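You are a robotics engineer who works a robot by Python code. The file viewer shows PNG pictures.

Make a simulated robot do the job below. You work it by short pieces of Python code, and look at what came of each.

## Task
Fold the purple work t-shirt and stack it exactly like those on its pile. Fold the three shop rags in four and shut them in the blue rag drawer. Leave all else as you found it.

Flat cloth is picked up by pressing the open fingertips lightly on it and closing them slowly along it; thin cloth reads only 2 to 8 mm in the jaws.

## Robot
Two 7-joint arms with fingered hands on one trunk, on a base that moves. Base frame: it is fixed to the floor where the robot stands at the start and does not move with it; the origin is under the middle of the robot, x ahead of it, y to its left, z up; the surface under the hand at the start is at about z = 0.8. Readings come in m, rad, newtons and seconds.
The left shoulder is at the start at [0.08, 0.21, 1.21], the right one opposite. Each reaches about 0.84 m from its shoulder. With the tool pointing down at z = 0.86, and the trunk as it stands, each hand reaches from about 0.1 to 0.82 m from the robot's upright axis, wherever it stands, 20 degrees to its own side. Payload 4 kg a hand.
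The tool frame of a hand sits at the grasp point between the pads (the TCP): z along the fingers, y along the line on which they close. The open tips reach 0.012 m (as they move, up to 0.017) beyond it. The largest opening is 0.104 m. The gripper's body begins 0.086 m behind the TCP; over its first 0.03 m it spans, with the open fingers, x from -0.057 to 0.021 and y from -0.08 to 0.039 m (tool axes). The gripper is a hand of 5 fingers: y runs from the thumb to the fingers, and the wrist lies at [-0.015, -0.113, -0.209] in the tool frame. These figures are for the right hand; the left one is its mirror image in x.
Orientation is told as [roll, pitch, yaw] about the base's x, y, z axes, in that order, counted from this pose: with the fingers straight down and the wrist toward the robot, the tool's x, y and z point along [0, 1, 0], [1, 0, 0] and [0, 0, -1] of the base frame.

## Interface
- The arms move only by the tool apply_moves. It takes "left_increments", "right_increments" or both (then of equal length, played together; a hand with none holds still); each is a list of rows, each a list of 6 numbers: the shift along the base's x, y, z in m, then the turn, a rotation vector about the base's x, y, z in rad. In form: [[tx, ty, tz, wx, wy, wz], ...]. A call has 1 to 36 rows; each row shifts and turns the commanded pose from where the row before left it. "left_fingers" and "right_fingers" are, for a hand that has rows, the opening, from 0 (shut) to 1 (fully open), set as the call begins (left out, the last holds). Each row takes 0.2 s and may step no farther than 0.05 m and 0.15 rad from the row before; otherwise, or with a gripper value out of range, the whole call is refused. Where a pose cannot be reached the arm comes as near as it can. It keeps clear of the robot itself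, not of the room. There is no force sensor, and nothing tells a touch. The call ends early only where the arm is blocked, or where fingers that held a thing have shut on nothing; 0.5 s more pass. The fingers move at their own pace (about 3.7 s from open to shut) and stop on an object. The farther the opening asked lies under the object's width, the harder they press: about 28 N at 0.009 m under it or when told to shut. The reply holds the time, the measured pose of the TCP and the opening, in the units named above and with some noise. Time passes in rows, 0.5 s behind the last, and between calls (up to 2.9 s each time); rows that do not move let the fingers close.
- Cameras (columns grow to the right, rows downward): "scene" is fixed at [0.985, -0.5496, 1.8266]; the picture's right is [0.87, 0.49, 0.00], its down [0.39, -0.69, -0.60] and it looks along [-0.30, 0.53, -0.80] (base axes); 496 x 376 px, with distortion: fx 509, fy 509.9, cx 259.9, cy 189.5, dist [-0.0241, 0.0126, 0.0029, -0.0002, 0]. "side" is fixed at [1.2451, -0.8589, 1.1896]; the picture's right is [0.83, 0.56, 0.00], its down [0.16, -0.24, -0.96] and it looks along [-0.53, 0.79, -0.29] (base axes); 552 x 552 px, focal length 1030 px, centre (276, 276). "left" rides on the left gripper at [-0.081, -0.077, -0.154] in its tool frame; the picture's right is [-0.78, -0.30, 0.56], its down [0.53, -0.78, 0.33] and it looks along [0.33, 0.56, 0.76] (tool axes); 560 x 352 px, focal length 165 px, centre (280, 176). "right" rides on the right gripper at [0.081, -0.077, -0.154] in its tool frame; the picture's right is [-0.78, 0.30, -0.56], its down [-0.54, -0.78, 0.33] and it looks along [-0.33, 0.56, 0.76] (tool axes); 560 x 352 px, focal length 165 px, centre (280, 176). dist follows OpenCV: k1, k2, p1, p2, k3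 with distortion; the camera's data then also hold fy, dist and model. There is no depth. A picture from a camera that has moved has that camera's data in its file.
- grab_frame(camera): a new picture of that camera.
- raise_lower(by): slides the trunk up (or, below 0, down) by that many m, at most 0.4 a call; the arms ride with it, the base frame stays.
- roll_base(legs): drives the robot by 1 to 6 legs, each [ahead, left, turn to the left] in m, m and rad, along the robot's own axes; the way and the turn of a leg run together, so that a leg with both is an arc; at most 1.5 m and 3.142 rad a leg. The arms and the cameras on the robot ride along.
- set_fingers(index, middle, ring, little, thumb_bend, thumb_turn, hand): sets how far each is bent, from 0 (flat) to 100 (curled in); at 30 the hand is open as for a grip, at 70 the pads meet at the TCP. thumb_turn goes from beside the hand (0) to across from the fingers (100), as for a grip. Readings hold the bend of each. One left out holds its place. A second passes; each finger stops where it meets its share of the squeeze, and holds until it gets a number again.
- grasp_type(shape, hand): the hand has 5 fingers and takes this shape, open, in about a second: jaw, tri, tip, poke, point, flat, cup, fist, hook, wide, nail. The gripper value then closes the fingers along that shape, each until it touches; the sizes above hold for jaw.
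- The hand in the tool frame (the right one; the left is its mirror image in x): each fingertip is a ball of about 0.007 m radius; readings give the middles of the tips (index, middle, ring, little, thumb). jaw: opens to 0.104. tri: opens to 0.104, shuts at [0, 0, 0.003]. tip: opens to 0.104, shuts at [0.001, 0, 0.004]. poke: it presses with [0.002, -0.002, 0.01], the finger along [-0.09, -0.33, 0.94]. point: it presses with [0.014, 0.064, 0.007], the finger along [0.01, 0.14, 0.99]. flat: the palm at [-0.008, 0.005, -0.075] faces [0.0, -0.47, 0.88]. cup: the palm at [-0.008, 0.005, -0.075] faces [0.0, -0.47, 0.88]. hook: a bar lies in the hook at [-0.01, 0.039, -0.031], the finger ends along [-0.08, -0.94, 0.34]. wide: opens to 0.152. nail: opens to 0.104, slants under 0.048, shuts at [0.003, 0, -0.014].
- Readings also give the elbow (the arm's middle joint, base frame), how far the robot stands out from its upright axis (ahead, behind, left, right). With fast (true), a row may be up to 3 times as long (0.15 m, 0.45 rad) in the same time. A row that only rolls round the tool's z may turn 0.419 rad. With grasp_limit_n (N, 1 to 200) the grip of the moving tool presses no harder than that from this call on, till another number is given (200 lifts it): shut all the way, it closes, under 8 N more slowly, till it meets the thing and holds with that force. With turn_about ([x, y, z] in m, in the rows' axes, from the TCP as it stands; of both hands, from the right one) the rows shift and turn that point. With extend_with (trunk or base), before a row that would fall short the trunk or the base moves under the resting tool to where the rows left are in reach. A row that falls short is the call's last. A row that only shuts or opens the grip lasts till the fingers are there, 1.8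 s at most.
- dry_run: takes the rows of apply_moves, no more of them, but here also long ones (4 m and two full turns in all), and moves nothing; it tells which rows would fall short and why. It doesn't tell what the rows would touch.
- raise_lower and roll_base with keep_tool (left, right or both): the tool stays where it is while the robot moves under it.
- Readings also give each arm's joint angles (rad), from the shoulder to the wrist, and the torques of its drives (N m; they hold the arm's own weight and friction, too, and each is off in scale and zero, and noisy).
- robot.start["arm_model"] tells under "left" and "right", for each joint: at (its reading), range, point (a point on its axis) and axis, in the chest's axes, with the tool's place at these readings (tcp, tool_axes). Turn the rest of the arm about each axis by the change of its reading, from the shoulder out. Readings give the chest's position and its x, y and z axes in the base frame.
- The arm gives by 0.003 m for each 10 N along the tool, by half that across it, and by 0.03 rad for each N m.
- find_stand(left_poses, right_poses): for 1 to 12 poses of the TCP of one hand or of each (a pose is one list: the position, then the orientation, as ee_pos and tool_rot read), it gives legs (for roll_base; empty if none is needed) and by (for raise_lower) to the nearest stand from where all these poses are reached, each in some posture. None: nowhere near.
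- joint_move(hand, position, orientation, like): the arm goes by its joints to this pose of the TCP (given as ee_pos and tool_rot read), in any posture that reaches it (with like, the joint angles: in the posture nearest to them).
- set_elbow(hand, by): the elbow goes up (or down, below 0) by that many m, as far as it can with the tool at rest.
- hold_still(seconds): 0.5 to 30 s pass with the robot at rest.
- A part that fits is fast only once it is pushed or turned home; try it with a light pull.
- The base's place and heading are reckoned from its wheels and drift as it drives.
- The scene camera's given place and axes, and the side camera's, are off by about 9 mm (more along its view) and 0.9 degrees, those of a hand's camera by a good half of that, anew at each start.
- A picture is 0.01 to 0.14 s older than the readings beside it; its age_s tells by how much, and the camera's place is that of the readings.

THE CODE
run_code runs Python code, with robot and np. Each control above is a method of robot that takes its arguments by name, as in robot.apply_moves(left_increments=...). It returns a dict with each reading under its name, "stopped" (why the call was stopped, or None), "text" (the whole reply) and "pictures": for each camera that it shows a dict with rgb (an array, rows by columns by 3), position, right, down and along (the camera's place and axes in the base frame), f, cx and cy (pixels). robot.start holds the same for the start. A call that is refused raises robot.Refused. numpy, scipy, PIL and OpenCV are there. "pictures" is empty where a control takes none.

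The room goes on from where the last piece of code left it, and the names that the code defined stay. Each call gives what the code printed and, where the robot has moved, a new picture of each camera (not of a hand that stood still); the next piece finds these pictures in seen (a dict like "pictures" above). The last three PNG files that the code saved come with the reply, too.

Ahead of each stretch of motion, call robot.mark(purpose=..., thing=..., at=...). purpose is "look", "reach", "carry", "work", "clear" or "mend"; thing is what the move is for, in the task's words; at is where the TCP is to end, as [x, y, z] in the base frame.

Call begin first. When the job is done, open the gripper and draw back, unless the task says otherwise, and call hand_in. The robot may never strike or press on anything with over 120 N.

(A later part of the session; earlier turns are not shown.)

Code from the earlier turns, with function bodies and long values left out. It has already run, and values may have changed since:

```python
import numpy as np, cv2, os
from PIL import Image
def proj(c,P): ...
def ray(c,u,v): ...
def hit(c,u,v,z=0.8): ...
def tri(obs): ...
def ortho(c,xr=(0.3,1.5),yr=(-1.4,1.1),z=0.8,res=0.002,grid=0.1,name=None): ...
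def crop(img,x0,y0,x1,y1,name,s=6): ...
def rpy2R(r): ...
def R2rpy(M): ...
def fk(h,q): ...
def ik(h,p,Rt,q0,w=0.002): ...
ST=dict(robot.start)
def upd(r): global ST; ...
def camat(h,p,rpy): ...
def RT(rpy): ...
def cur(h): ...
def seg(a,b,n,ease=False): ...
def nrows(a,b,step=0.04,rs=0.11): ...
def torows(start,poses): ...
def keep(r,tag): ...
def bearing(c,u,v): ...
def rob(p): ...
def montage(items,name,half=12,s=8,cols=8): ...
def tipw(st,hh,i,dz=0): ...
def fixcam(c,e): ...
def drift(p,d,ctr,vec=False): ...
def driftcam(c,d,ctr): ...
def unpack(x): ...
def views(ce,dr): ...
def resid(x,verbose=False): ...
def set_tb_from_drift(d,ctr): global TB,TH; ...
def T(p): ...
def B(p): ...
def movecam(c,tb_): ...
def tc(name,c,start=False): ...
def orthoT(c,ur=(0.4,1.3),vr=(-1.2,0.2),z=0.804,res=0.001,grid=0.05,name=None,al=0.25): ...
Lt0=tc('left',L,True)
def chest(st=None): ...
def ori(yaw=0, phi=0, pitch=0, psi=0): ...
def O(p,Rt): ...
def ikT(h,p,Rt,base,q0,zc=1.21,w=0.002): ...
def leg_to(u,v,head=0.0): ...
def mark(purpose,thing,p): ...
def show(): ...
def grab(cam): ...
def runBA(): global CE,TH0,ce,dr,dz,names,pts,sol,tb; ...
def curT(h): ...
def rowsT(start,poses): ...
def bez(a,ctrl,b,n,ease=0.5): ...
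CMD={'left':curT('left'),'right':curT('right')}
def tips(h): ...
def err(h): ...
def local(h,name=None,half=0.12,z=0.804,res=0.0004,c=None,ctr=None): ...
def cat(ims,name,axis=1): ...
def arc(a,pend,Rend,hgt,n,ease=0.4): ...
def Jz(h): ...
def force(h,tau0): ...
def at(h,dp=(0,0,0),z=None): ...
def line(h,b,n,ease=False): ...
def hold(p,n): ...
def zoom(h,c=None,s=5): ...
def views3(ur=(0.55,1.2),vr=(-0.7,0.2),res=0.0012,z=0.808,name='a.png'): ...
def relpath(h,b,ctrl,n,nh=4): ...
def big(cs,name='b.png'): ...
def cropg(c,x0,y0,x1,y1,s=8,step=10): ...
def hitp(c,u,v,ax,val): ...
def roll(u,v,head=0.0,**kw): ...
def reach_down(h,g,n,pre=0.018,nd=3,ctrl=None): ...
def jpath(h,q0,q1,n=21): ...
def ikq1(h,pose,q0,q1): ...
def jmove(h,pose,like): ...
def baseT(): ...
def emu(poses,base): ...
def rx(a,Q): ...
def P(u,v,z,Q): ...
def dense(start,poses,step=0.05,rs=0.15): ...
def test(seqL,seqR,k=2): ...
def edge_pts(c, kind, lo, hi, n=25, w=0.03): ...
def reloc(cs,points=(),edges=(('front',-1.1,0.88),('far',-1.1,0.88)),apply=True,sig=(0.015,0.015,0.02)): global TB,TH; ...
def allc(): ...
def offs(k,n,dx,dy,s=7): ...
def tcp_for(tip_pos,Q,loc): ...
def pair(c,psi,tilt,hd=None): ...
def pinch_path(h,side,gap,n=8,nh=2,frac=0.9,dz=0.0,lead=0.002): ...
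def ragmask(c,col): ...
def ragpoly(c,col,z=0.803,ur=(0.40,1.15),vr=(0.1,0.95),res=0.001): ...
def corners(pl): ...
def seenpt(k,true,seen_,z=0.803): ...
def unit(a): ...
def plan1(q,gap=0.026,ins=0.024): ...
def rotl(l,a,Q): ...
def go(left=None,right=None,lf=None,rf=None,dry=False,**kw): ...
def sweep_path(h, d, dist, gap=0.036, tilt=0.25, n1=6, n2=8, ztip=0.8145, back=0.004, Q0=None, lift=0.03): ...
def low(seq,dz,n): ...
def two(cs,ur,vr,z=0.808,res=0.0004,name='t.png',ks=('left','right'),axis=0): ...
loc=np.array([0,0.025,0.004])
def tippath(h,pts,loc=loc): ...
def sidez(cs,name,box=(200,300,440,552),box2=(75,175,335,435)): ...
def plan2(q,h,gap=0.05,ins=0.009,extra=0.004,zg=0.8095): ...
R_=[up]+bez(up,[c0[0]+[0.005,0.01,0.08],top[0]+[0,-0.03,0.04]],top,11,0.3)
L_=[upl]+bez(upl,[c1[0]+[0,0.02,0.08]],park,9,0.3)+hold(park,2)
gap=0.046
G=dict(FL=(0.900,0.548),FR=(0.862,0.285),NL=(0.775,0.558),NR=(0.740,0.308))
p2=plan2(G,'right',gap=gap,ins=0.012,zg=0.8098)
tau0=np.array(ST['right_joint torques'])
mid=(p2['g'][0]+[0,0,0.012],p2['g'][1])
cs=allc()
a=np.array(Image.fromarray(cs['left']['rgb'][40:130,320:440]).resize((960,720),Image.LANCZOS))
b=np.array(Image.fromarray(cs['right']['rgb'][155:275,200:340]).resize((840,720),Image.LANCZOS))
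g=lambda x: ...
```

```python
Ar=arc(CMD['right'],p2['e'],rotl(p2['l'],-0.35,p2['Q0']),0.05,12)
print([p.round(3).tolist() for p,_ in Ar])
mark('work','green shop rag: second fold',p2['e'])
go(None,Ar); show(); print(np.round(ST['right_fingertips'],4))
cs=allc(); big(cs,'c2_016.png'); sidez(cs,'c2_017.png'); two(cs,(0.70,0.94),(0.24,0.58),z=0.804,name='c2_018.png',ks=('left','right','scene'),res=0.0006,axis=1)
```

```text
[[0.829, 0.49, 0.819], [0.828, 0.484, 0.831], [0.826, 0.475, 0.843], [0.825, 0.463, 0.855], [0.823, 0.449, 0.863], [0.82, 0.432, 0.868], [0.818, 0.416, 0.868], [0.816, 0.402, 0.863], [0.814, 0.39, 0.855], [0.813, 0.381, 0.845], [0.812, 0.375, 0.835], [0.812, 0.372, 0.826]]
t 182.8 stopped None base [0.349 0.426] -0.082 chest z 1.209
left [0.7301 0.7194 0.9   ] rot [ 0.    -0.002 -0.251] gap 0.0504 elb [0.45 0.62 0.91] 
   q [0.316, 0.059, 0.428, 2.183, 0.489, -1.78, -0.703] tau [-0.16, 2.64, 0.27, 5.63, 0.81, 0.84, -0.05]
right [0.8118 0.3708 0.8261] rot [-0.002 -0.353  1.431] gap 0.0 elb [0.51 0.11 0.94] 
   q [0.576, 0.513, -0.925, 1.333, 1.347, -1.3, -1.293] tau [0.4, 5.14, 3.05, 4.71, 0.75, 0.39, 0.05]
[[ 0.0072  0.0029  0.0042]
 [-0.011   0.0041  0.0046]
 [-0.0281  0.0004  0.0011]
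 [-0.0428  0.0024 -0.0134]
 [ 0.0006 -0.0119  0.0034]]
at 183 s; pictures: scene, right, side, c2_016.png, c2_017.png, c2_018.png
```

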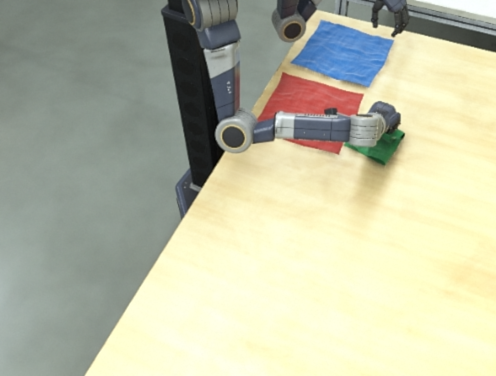

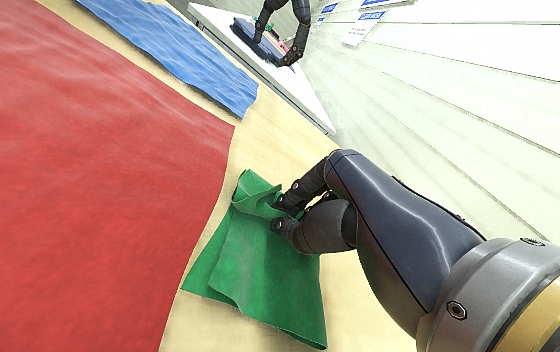

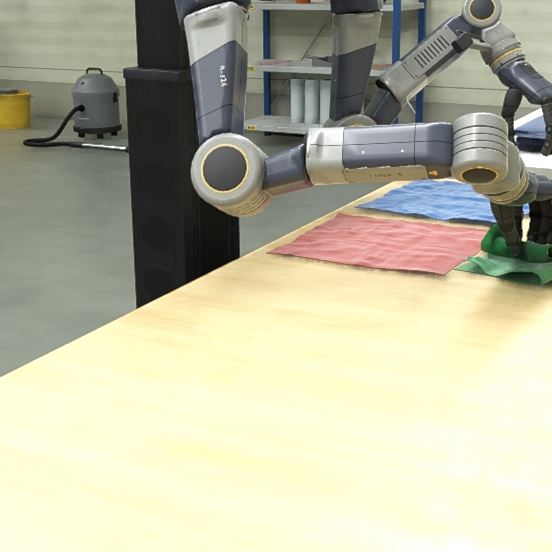

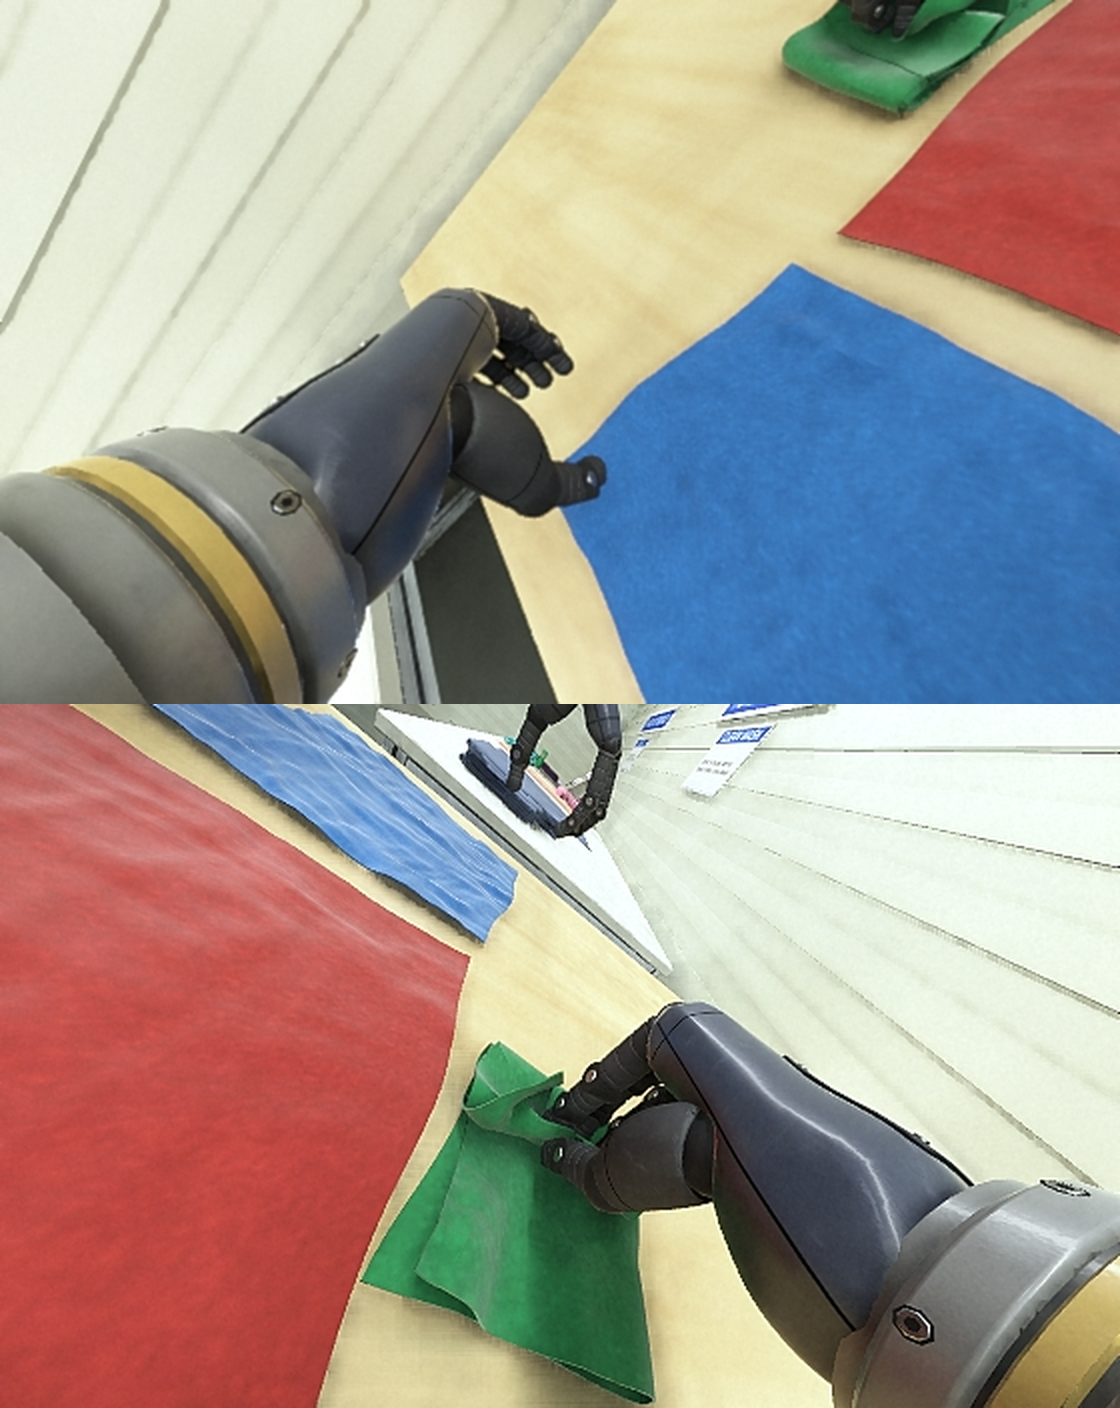

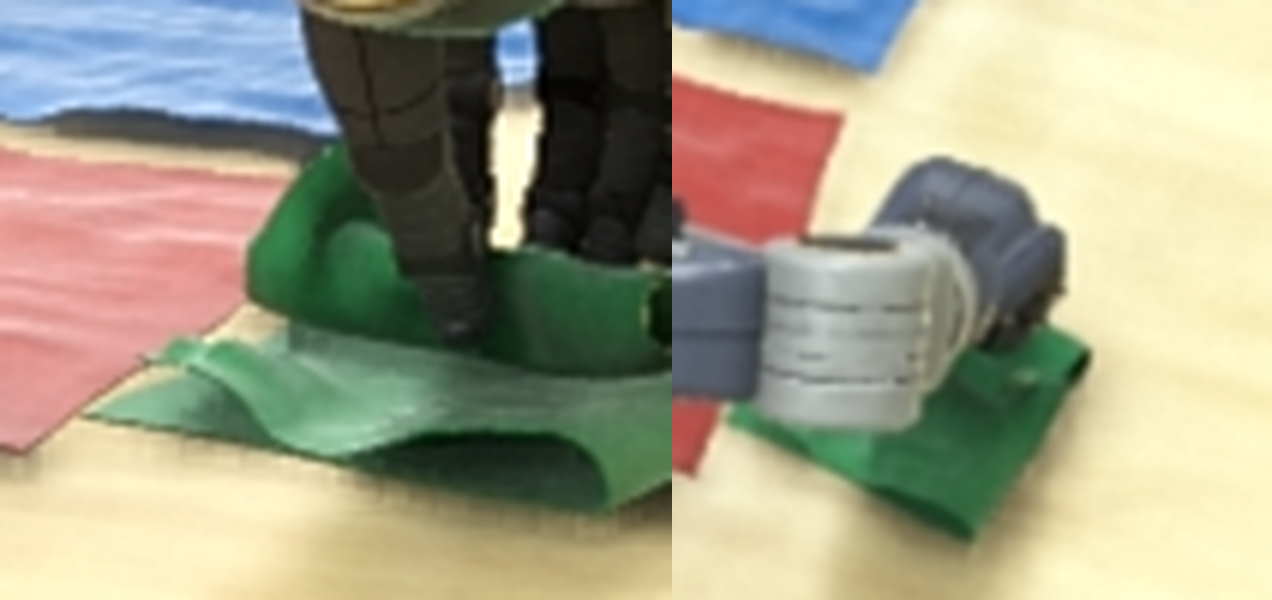

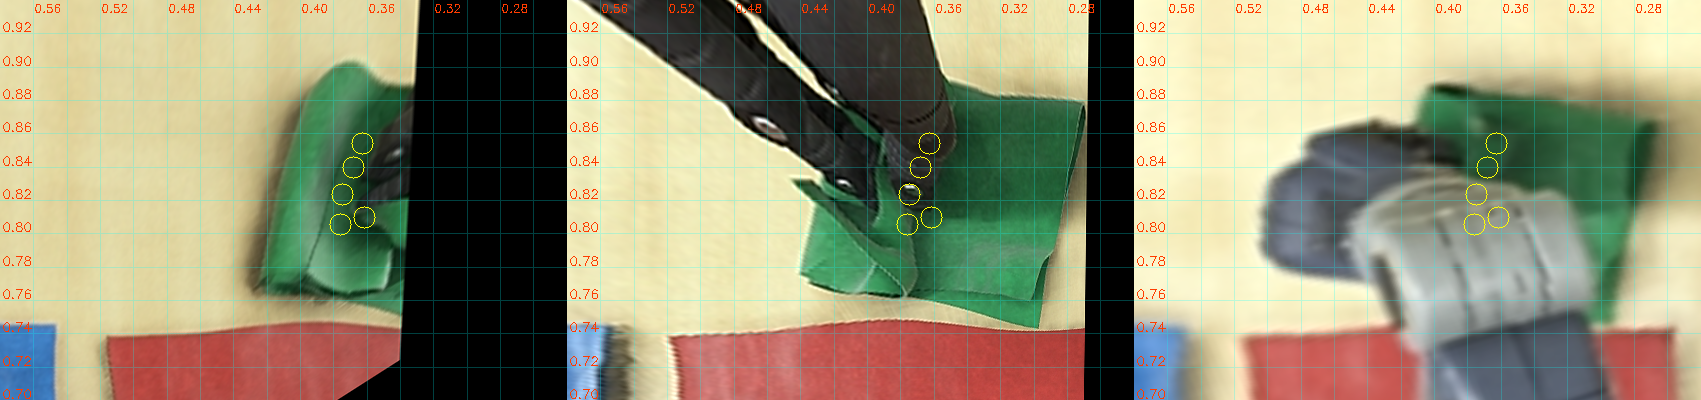

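```python
S2=sweep_path('right',-p2['y'],0.105,ztip=0.822,back=0.006,Q0=p2['Q0'],n2=9)
print([(p+Q@loc).round(3).tolist() for p,Q in S2[5:]])
mark('work','green shop rag: stroke the end flat',S2[-1][0])
go(None,S2[:9],rf=0.35); show()
cs=allc(); big(cs,'c2_019.png'); sidez(cs,'c2_020.png')
```

```text
[[0.814, 0.387, 0.822], [0.812, 0.375, 0.822], [0.81, 0.363, 0.822], [0.809, 0.351, 0.822], [0.807, 0.339, 0.822], [0.805, 0.326, 0.822], [0.804, 0.314, 0.822], [0.802, 0.302, 0.822], [0.8, 0.29, 0.822], [0.798, 0.278, 0.822], [0.797, 0.272, 0.832], [0.797, 0.27, 0.852]]
t 185.2 stopped None base [0.349 0.426] -0.082 chest z 1.209
left [0.7302 0.7196 0.8999] rot [ 0.    -0.002 -0.251] gap 0.0504 elb [0.45 0.62 0.91] 
   q [0.316, 0.058, 0.428, 2.183, 0.489, -1.78, -0.703] tau [0.01, 2.59, 0.36, 5.66, 0.82, 0.79, -0.02]
right [0.805  0.3275 0.8318] rot [0.    0.248 1.429] gap 0.038 elb [0.58 0.09 0.98] 
   q [0.45, 0.757, -1.1, 1.435, 0.969, -1.51, -0.812] tau [-0.35, 6.95, 4.08, 3.71, 0.27, 0.47, 0.12]
at 185 s; pictures: scene, right, side, c2_019.png, c2_020.png
```

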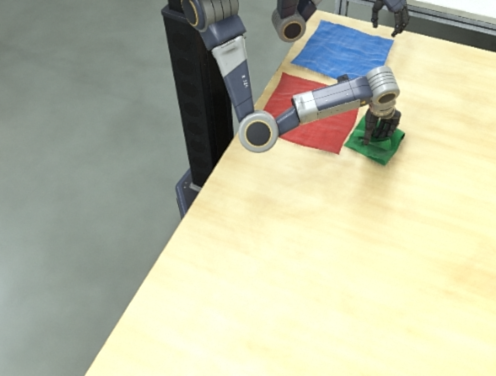

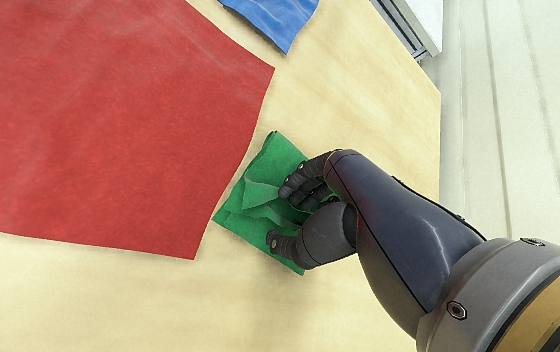

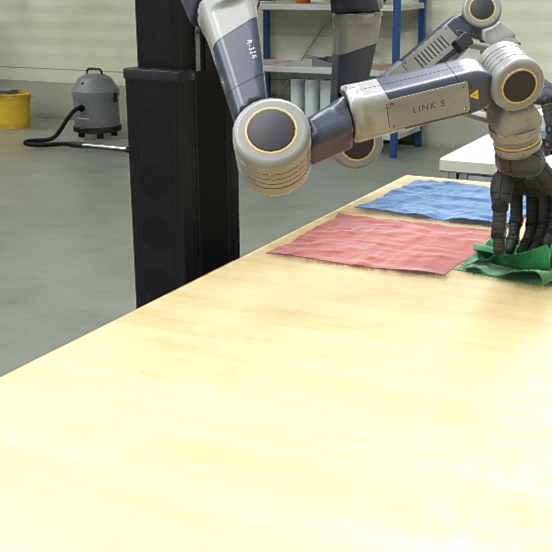

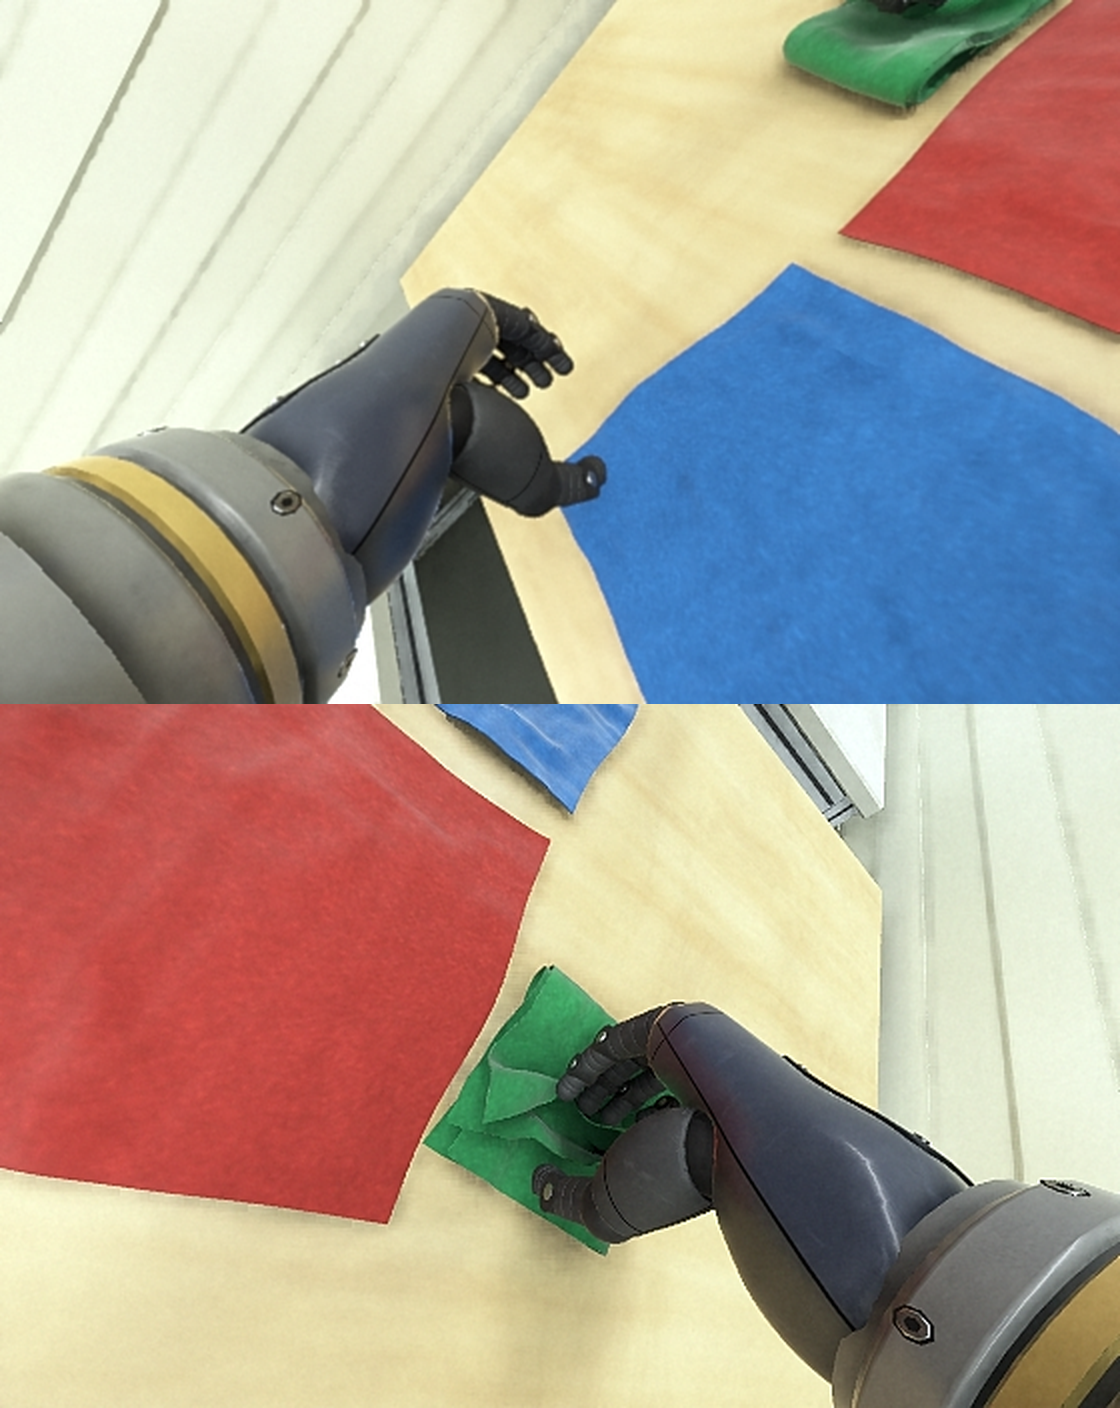

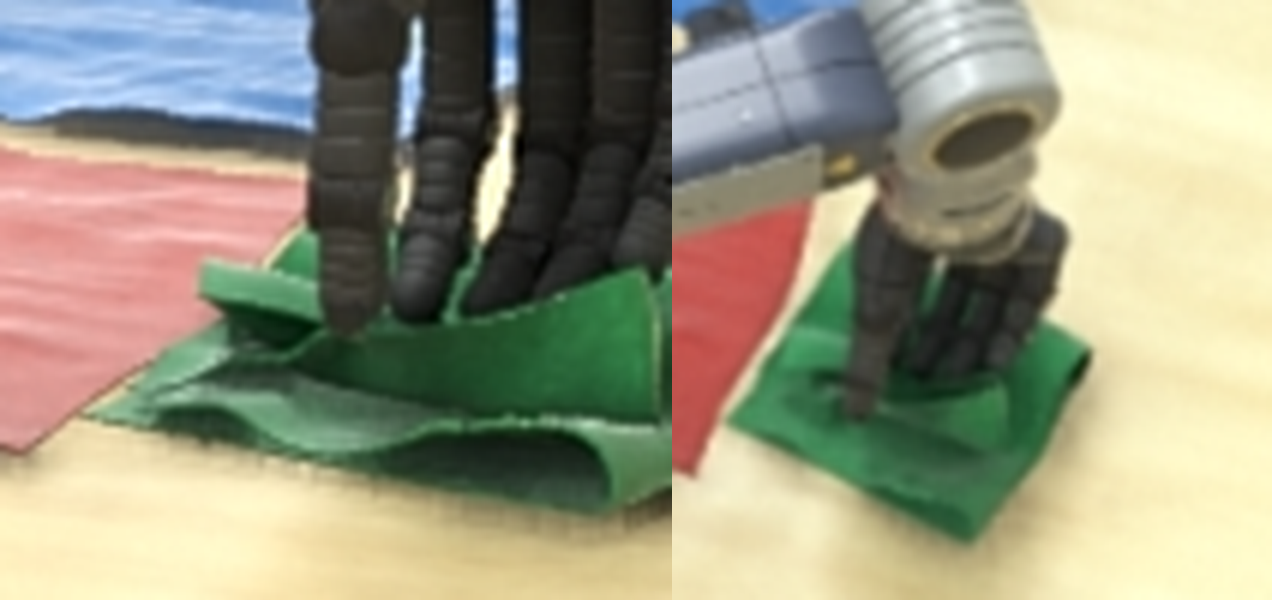

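```python
def zc(c,box,k=7,gam=0.7):
    im=c['rgb'][box[0]:box[1],box[2]:box[3]]; im=np.array(Image.fromarray(im).resize((im.shape[1]*k,im.shape[0]*k),Image.LANCZOS)); return (255*(im/255.)**gam).astype(np.uint8)
a=zc(cs['right'],(125,285,200,340),5)
im=orthoT(cs['right'],(0.72,0.92),(0.26,0.46),z=0.815,res=0.00025,grid=0.02)
cat([a,im[:800]],'c2_021.png')
```

```text
at 185 s; pictures: c2_021.png
```

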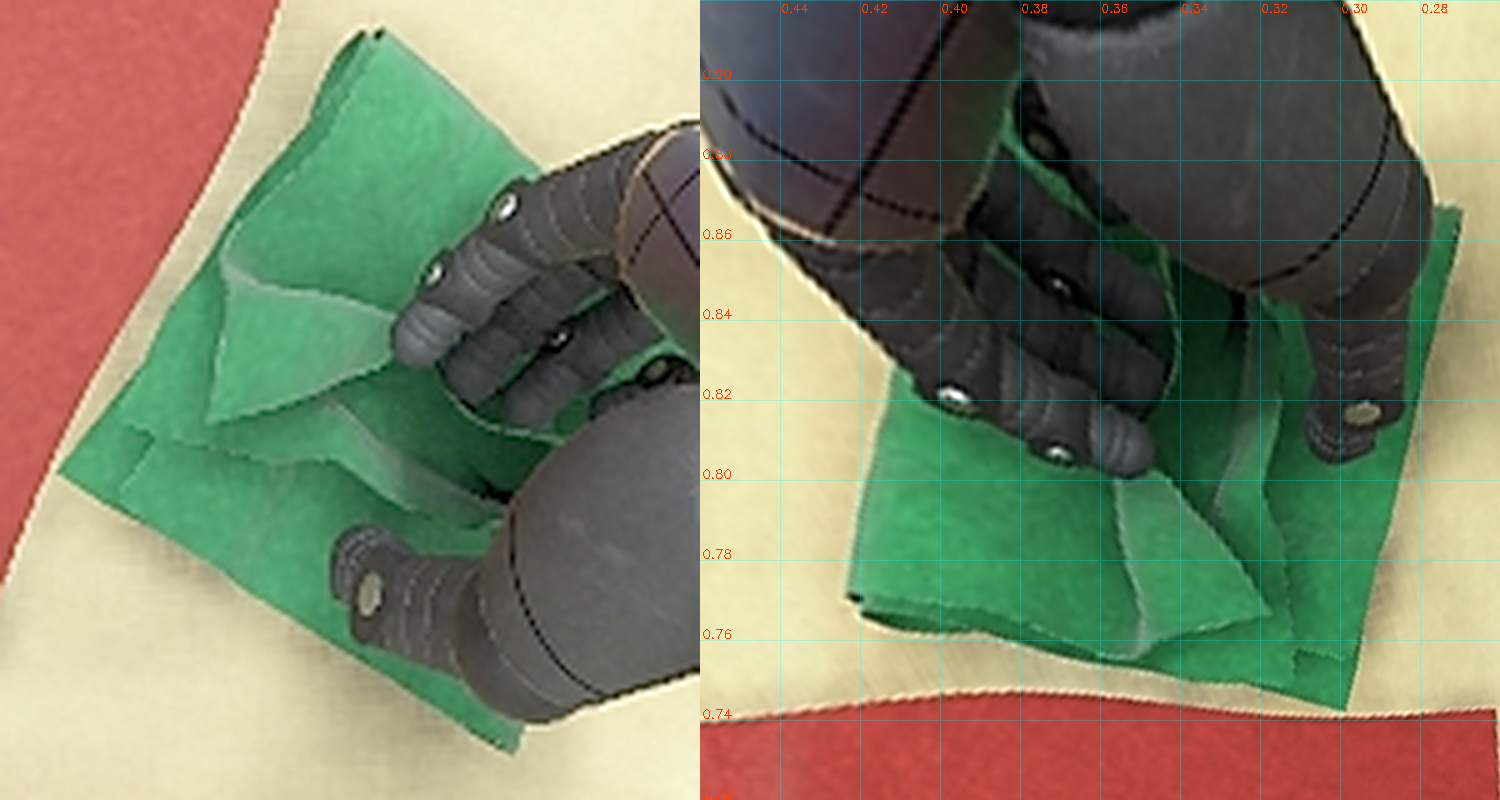

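```python
rest=S2[9:]
dz=[-0.001,-0.003,-0.005,-0.006,-0.007,-0.007,-0.003,0.005]
rest=[(p+[0,0,d],Q) for (p,Q),d in zip(rest,dz)]
go(None,rest); show()
cs=allc(); sidez(cs,'c2_022.png')
a=orthoT(cs['right'],(0.72,0.92),(0.24,0.44),z=0.812,res=0.0003,grid=0.02); b=orthoT(cs['scene'],(0.72,0.92),(0.24,0.44),z=0.812,res=0.0003,grid=0.02); cat([a,b],'c2_023.png')
```

```text
t 187.9 stopped None base [0.349 0.426] -0.082 chest z 1.2083
left [0.7302 0.7194 0.9   ] rot [ 0.    -0.002 -0.251] gap 0.0504 elb [0.45 0.62 0.91] 
   q [0.316, 0.061, 0.428, 2.185, 0.489, -1.784, -0.702] tau [0.06, 2.56, 0.23, 5.62, 0.81, 0.81, -0.04]
right [0.794  0.2467 0.8674] rot [0.002 0.248 1.429] gap 0.0378 elb [0.55 0.06 0.99] 
   q [0.674, 0.78, -1.07, 1.548, 1.042, -1.669, -0.927] tau [-0.14, 6.79, 4.23, 3.4, 0.33, 0.43, 0.12]
at 188 s; pictures: scene, right, side, c2_022.png, c2_023.png
```

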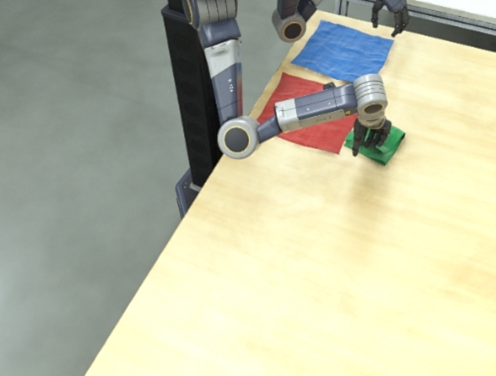

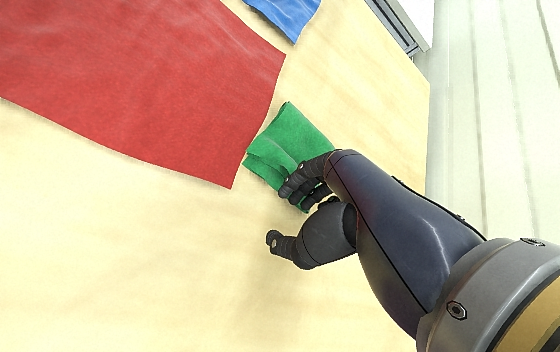

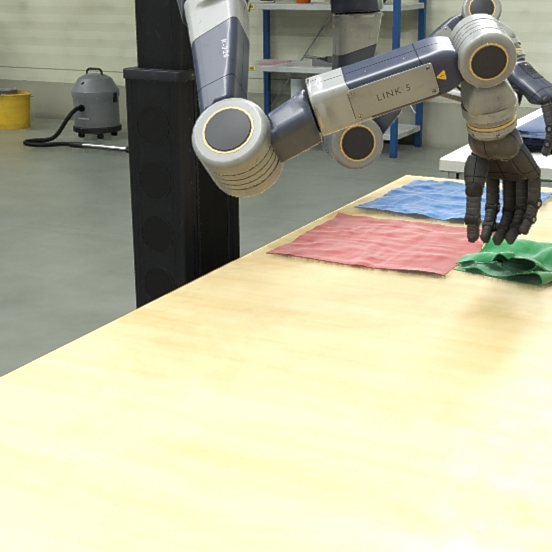

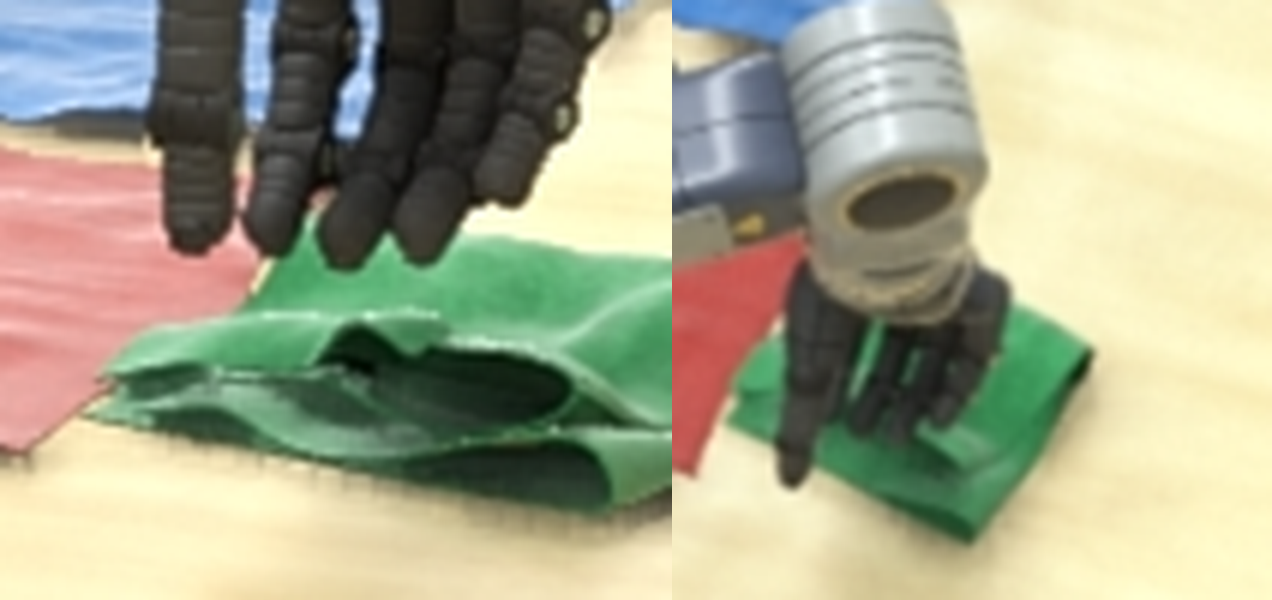

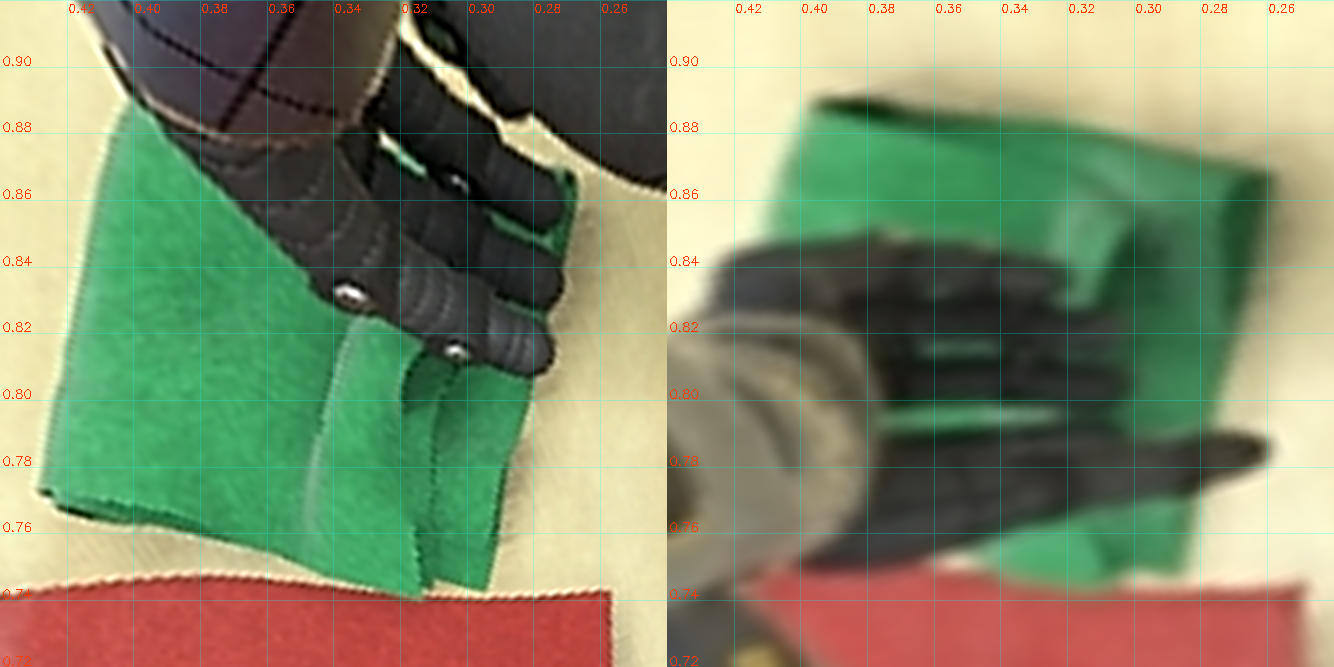

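```python
print(Lt0['position'].round(3))
a=np.array(Image.fromarray(Lt0['rgb']).resize((1680,1056),Image.LANCZOS)); Image.fromarray(a).save('c2_024.png')
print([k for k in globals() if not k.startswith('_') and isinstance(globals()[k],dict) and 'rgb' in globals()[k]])
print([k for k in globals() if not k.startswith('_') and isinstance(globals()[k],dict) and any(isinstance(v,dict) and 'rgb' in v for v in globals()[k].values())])
```

```text
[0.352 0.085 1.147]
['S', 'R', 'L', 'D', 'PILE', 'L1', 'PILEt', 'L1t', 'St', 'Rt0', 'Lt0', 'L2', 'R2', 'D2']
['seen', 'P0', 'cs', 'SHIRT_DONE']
at 188 s; pictures: c2_024.png
```

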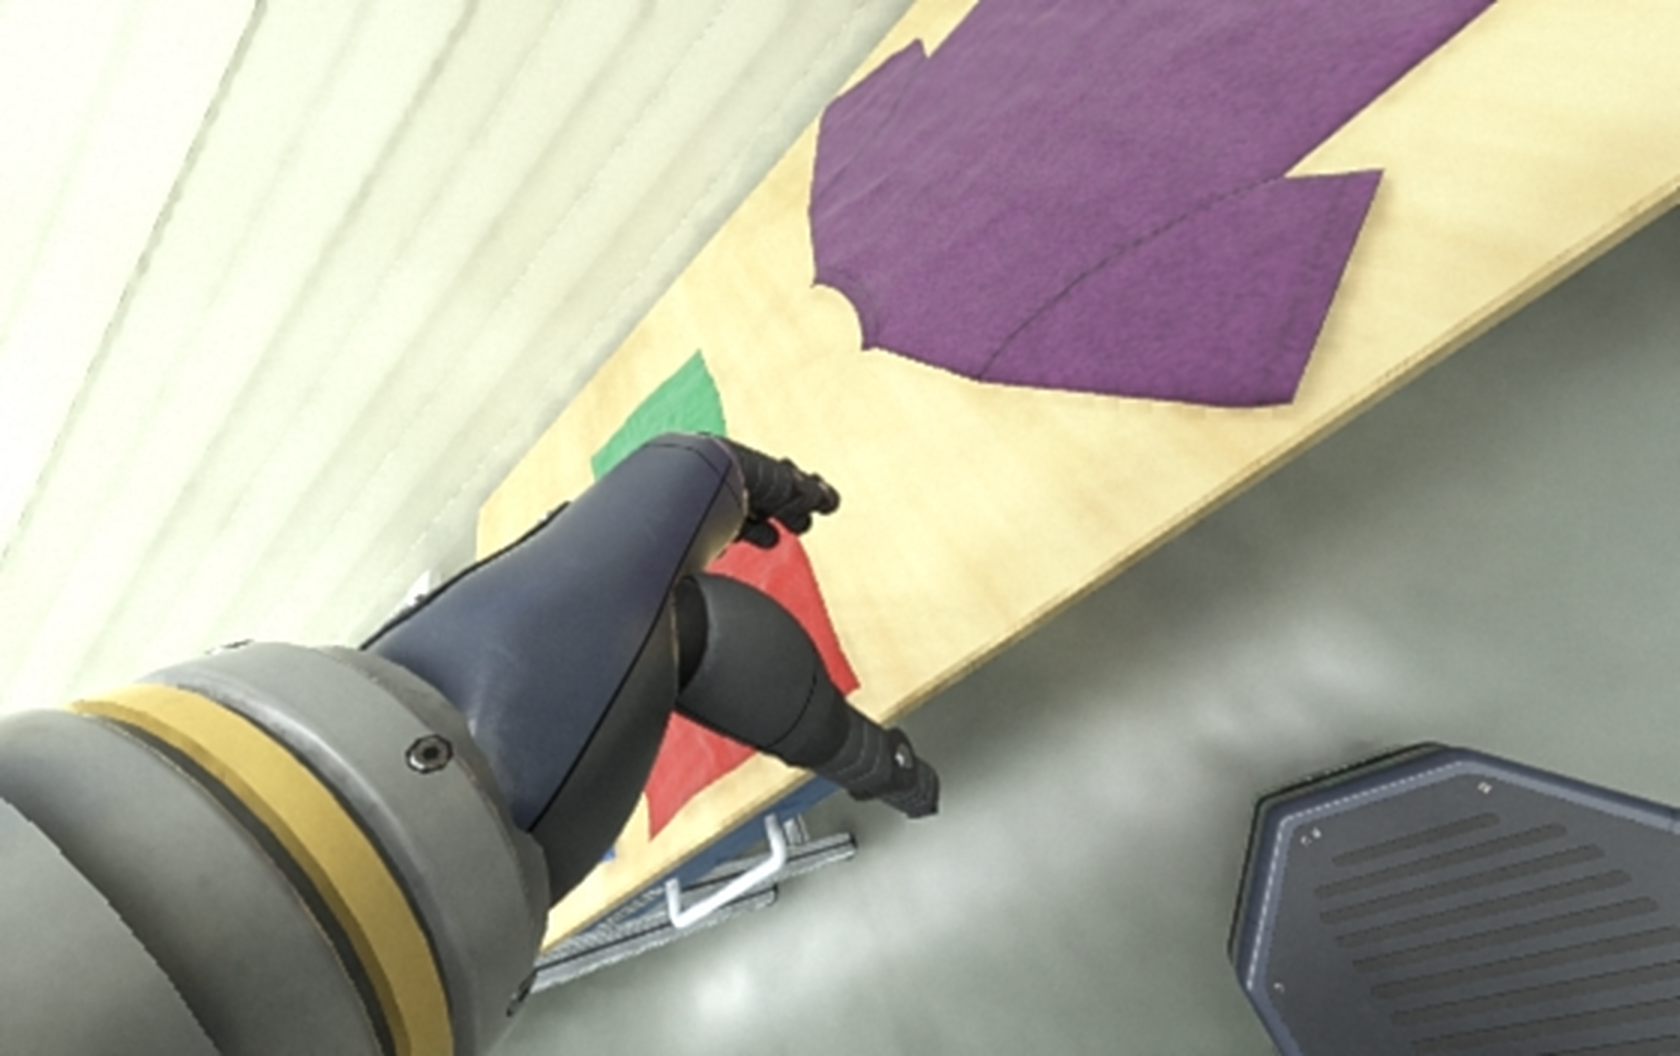

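```python
for uf in (0.455,0.465,0.475,0.49):
    a=hitp(Lt0,772/3,818/3,0,uf); b=hitp(Lt0,672/3,883/3,0,uf)
    c=hitp(Lt0,780/3,860/3,2,a[2]); d=hitp(Lt0,680/3,922/3,2,b[2])
    lo=hitp(Lt0,838/3,790/3,0,uf); lo2=hitp(Lt0,600/3,912/3,0,uf)
    print(uf,a.round(3),b.round(3),c.round(3),d.round(3),'lower edge',lo.round(3),lo2.round(3))
print({k:v for k,v in ST.items() if 'stands' in k or 'out' in k})
print(robot.start['arm_model']['left'])
```

```text
0.455 [0.455 0.428 0.738] [0.455 0.572 0.739] [0.421 0.432 0.738] [0.421 0.57  0.739] lower edge [0.455 0.38  0.69 ] [0.455 0.609 0.794]
0.465 [0.465 0.461 0.698] [0.465 0.619 0.7  ] [0.428 0.466 0.698] [0.427 0.617 0.7  ] lower edge [0.465 0.408 0.646] [0.465 0.66  0.76 ]
0.475 [0.475 0.495 0.658] [0.475 0.667 0.66 ] [0.434 0.5   0.658] [0.434 0.664 0.66 ] lower edge [0.475 0.437 0.602] [0.475 0.711 0.726]
0.49 [0.49  0.545 0.599] [0.49  0.738 0.601] [0.444 0.55  0.599] [0.444 0.735 0.601] lower edge [0.49  0.48  0.535] [0.49  0.788 0.674]
{'stands out': [0.52, 0.27, 0.41, 0.42], "right joints allow a turn about the tool's z of": [2.269, -2.443], "left joints allow a turn about the tool's z of": [0.349, -1.571], 'left hand out of reach, approached as far as the arm can': 'row 1'}
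{'at': [-1.05837, 1.03742, 1.3528, 2.26264, -0.69621, -1.68564, -0.89239], 'range': [[-1.8675, 1.8675], [-1.15192, 2.16421], [-2.56563, 2.56563], [0.03491, 2.56563], [-2.86234, 2.86234], [-2.00713, 2.00713], [-3.00197, 3.00197]], 'point': [[0.0773, 0.211, 0.0701], [0.0775, 0.211, 0.0001], [0.1156, 0.1434, -0.0455], [0.1864, -0.022, -0.1558], [0.2092, 0.059, -0.1054], [0.2962, 0.2169, -0.0099], [0.3386, 0.2169, -0.0656]], 'axis': [[-0.0021, 0.0008, 1.0], [-0.8716, -0.4903, -0.0014], [-0.4232, 0.7509, 0.507], [0.0531, -0.5381, 0.8412], [-0.4265, -0.7739, -0.4681], [0.6199, -0.627, 0.4718], [-0.6055, 0.0003, 0.7958]], 'slides': [False, False, False, False, False, False, False], 'tcp': [0.4107, 0.2018, -0.2186], 'tool_axes': [[-0.0003, 1.0, -0.0006], [1.0, 0.0003, 0.0046], [0.0046, -0.0006, -1.0]]}
at 188 s; pictures: none, as the robot has not moved
```

```python
def chain(start,keys):
    out=[];a=start
    for p,n in keys: out+=seg(a,p,n); a=p
    return out
def dry1(h,seq):
    t=robot.dry_run(**{h+'_increments':rowsT(CMD[h],seq)})['text']; return ' | '.join(l for l in t.split('\n') if 'fingertips' not in l)
def emuchain(h,keys,base):
    ps=emu([k[0] for k in keys],base); return chain(CMD[h],[(p,k[1]) for p,k in zip(ps,keys)])
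for base in [(0.06,0.53,0),(0.02,0.50,0),(0.06,0.45,0),(-0.02,0.53,0)]:
    keys=[(P(0.38,0.60,0.86,ori(0,0,-0.3)),4),(P(0.425,0.56,0.72,ori(0,0,-0.5)),5),(P(0.32,0.56,0.72,ori(0,0,-0.2)),6),(P(0.20,0.56,0.72,ori(0,0,0.3)),8),(P(0.22,0.58,0.84,ori(0,0,0.2)),4),(P(0.5,0.75,0.9,ori(-0.2)),6)]
    print(base,dry1('left',emuchain('left',keys,base)))
    q=np.array(ST['left_joint angles'])
    for p,n in keys:
        q,e,el,wr=ikT('left',p[0],p[1],base,q); print('   ',q.round(2),np.round(e,4),el.round(2),wr.round(2))
```

```text
(0.06, 0.53, 0) every row is in reach
    [-0.16 -0.59 -0.56  2.22 -0.91 -0.94  0.78] 0.0001 [-0.04  0.78  0.97] [0.21 0.62 1.03]
    [-0.32 -0.36 -0.48  1.53 -1.49 -0.77  1.65] 0.0001 [0.03 0.79 0.93] [0.23 0.58 0.85]
    [-0.34 -0.55 -0.57  1.77 -1.15 -0.91  1.32] 0.0 [-0.02  0.81  0.96] [0.17 0.58 0.9 ]
    [-0.32 -0.63 -0.65  1.95 -0.65 -1.23  0.99] 0.0 [-0.03  0.81  0.98] [0.15 0.58 0.95]
    [-0.33 -0.64 -0.8   2.32 -0.8  -1.53  0.87] 0.0 [-0.03  0.81  0.98] [0.15 0.6  1.07]
    [ 0.37  0.17 -0.2   2.06  0.25 -1.61 -0.28] 0.0001 [0.17 0.75 0.91] [0.39 0.79 1.11]
(0.02, 0.5, 0) every row is in reach
    [ 0.67 -0.82 -0.74  2.21 -0.39 -0.61 -0.17] 0.0001 [-0.09  0.58  1.02] [0.21 0.62 1.03]
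    [ 0.83 -0.67 -0.7   1.53 -0.33  0.1  -0.15] 0.0 [-0.04  0.57  0.99] [0.23 0.58 0.85]
    [ 0.71 -0.93 -0.57  1.8  -0.37 -0.18 -0.19] 0.0 [-0.1   0.55  1.04] [0.17 0.58 0.9 ]
    [ 0.78 -1.13 -0.56  1.99 -0.52 -0.68 -0.23] 0.0 [-0.1   0.52  1.1 ] [0.15 0.58 0.95]
    [ 0.51 -1.13 -0.78  2.37 -0.71 -0.98  0.02] 0.0 [-0.15  0.59  1.09] [0.15 0.6  1.07]
    [ 0.62  0.32 -0.43  1.89  0.35 -1.57 -0.26] 0.0001 [0.16 0.76 0.92] [0.39 0.79 1.11]
(0.06, 0.45, 0) left hand would fall short: row 8 (row 8: the arm would meet the robot's body; short by 0.01 m and 0.017 rad; another posture of the arm reaches the last pose; with extend_with the robot looks for a place from which the rows are in reach)
    [ 0.58 -0.95 -0.41  2.33  0.1  -0.55 -0.55] 0.0001 [-0.08  0.53  1.05] [0.21 0.62 1.03]
    [ 0.43 -0.66 -0.41  1.64  0.16  0.12 -0.43] 0.0 [-0.04  0.58  0.98] [0.23 0.58 0.85]
    [ 0.47 -0.96 -0.34  1.89  0.08 -0.15 -0.47] 0.0 [-0.09  0.55  1.05] [0.17 0.58 0.9 ]
    [ 0.53 -1.13 -0.34  2.08 -0.28 -0.66 -0.23] 0.0 [-0.1   0.52  1.1 ] [0.15 0.58 0.95]
    [-0.02 -1.13 -0.44  2.48 -0.55 -0.98  0.34] 0.0001 [-0.14  0.67  1.1 ] [0.15 0.6  1.07]
    [ 0.51  0.24 -0.04  1.97  0.39 -1.67 -0.52] 0.0001 [0.19 0.69 0.91] [0.39 0.79 1.11]
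(-0.02, 0.53, 0) every row is in reach
    [-0.2  -0.26 -0.41  2.09 -0.63 -1.05  0.64] 0.0001 [-0.03  0.77  0.92] [0.21 0.62 1.03]
    [-0.29 -0.15 -0.4   1.42 -1.31 -0.67  1.51] 0.0001 [0.   0.76 0.92] [0.23 0.58 0.85]
    [-0.34 -0.34 -0.45  1.71 -0.9  -0.89  1.12] 0.0 [-0.05  0.79  0.93] [0.17 0.58 0.9 ]
    [-0.33 -0.38 -0.51  1.89 -0.44 -1.32  0.84] 0.0 [-0.06  0.79  0.94] [0.15 0.58 0.95]
    [-0.34 -0.31 -0.55  2.25 -0.49 -1.66  0.73] 0.0 [-0.04  0.79  0.93] [0.15 0.6  1.07]
    [ 0.26  0.4  -0.14  1.77  0.24 -1.54 -0.24] 0.0 [0.15 0.77 0.93] [0.39 0.79 1.11]
at 188 s; pictures: scene, side
```

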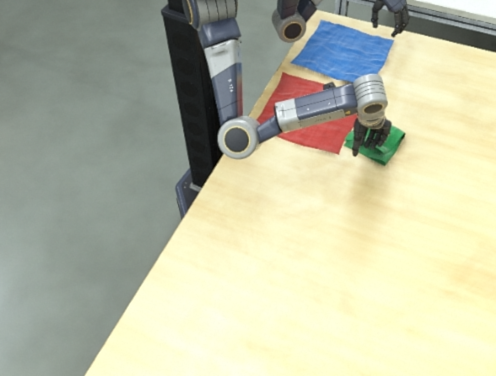

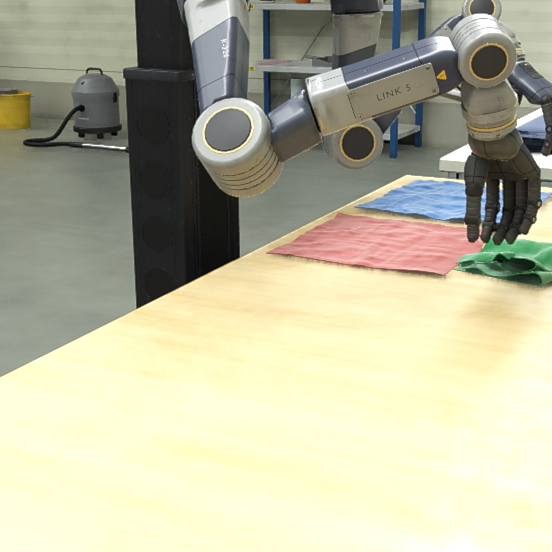

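```python
def spine_plan(s0,s1,h,gap=0.045,land=0.028,rollf=0.018,ztop=0.834,zt=0.8105,tilt=0.06,z0=0.0):
    s0,s1=np.array(s0,float),np.array(s1,float); m=(s0+s1)/2; d=unit(s1-s0)
    y=np.array([-d[1],d[0]]) if h=='right' else np.array([d[1],-d[0]]); l=np.array([-y[1],y[0]])
    Q=rotl(l,tilt,ori(np.arctan2(y[1],y[0]))); lt=np.array([0,-gap/2-0.007,0.0035])
    T_=lambda dist,z:(np.r_[m-dist*y,z]-Q@lt,Q)
    return dict(top=T_(land-0.006,ztop+0.012),path=[T_(land,ztop),T_(land+rollf*0.35,ztop-0.007),T_(land+rollf*0.7,ztop-0.013),T_(land+rollf*0.95,zt+0.005),T_(land+rollf,zt)],y=y,l=l,Q=Q)
sp=spine_plan((0.768,0.429),(0.888,0.402),'right')
c0=CMD['right']
R_=bez(c0,[c0[0]+[0.01,0.06,0.01],sp['top'][0]+[0,0,0.025]],sp['top'],7,0.3)+sp['path']
print([p.round(3).tolist() for p,_ in R_]); go(None,R_,dry=True)
mark('reach','folded green shop rag: its spine',R_[-1][0])
tau0=np.array(ST['right_joint torques'])
go(None,R_,rf=0.045/0.104); show(); print(err('right'),tips('right').round(4))
cs=allc(); big(cs,'c2_025.png'); sidez(cs,'c2_026.png')
a=orthoT(cs['right'],(0.72,0.92),(0.26,0.46),z=0.812,res=0.0003,grid=0.02); b=orthoT(cs['scene'],(0.72,0.92),(0.26,0.46),z=0.812,res=0.0003,grid=0.02); cat([a,b],'c2_027.png')
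```

```text
[[0.798, 0.268, 0.87], [0.803, 0.294, 0.872], [0.809, 0.323, 0.872], [0.815, 0.353, 0.871], [0.821, 0.382, 0.868], [0.826, 0.408, 0.861], [0.83, 0.423, 0.848], [0.828, 0.417, 0.836], [0.827, 0.411, 0.829], [0.826, 0.405, 0.823], [0.825, 0.4, 0.817], [0.824, 0.4, 0.812]]
every row is in reach
t 190.6 stopped None base [0.349 0.426] -0.082 chest z 1.2082
left [0.73   0.7197 0.9001] rot [ 0.    -0.003 -0.251] gap 0.0504 elb [0.45 0.62 0.91] 
   q [0.316, 0.061, 0.428, 2.185, 0.489, -1.784, -0.702] tau [0.0, 2.56, 0.15, 5.29, 0.77, 0.94, -0.04]
right [0.8242 0.4001 0.8132] rot [-0.002  0.056  1.351] gap 0.045 elb [0.58 0.12 0.97] 
   q [0.326, 0.703, -1.042, 1.328, 1.004, -1.271, -0.784] tau [-0.05, 6.23, 3.48, 3.55, 0.17, 0.45, 0.04]
(array([-0.2,  0.5,  1. ]), array([ 0.003, -0.003,  0.001])) [[0.825  0.4292 0.8075]
 [0.8417 0.4254 0.808 ]
 [0.8577 0.4236 0.8116]
 [0.8729 0.4216 0.8236]
 [0.818  0.3713 0.8117]]
at 191 s; pictures: scene, right, side, c2_025.png, c2_026.png, c2_027.png
```

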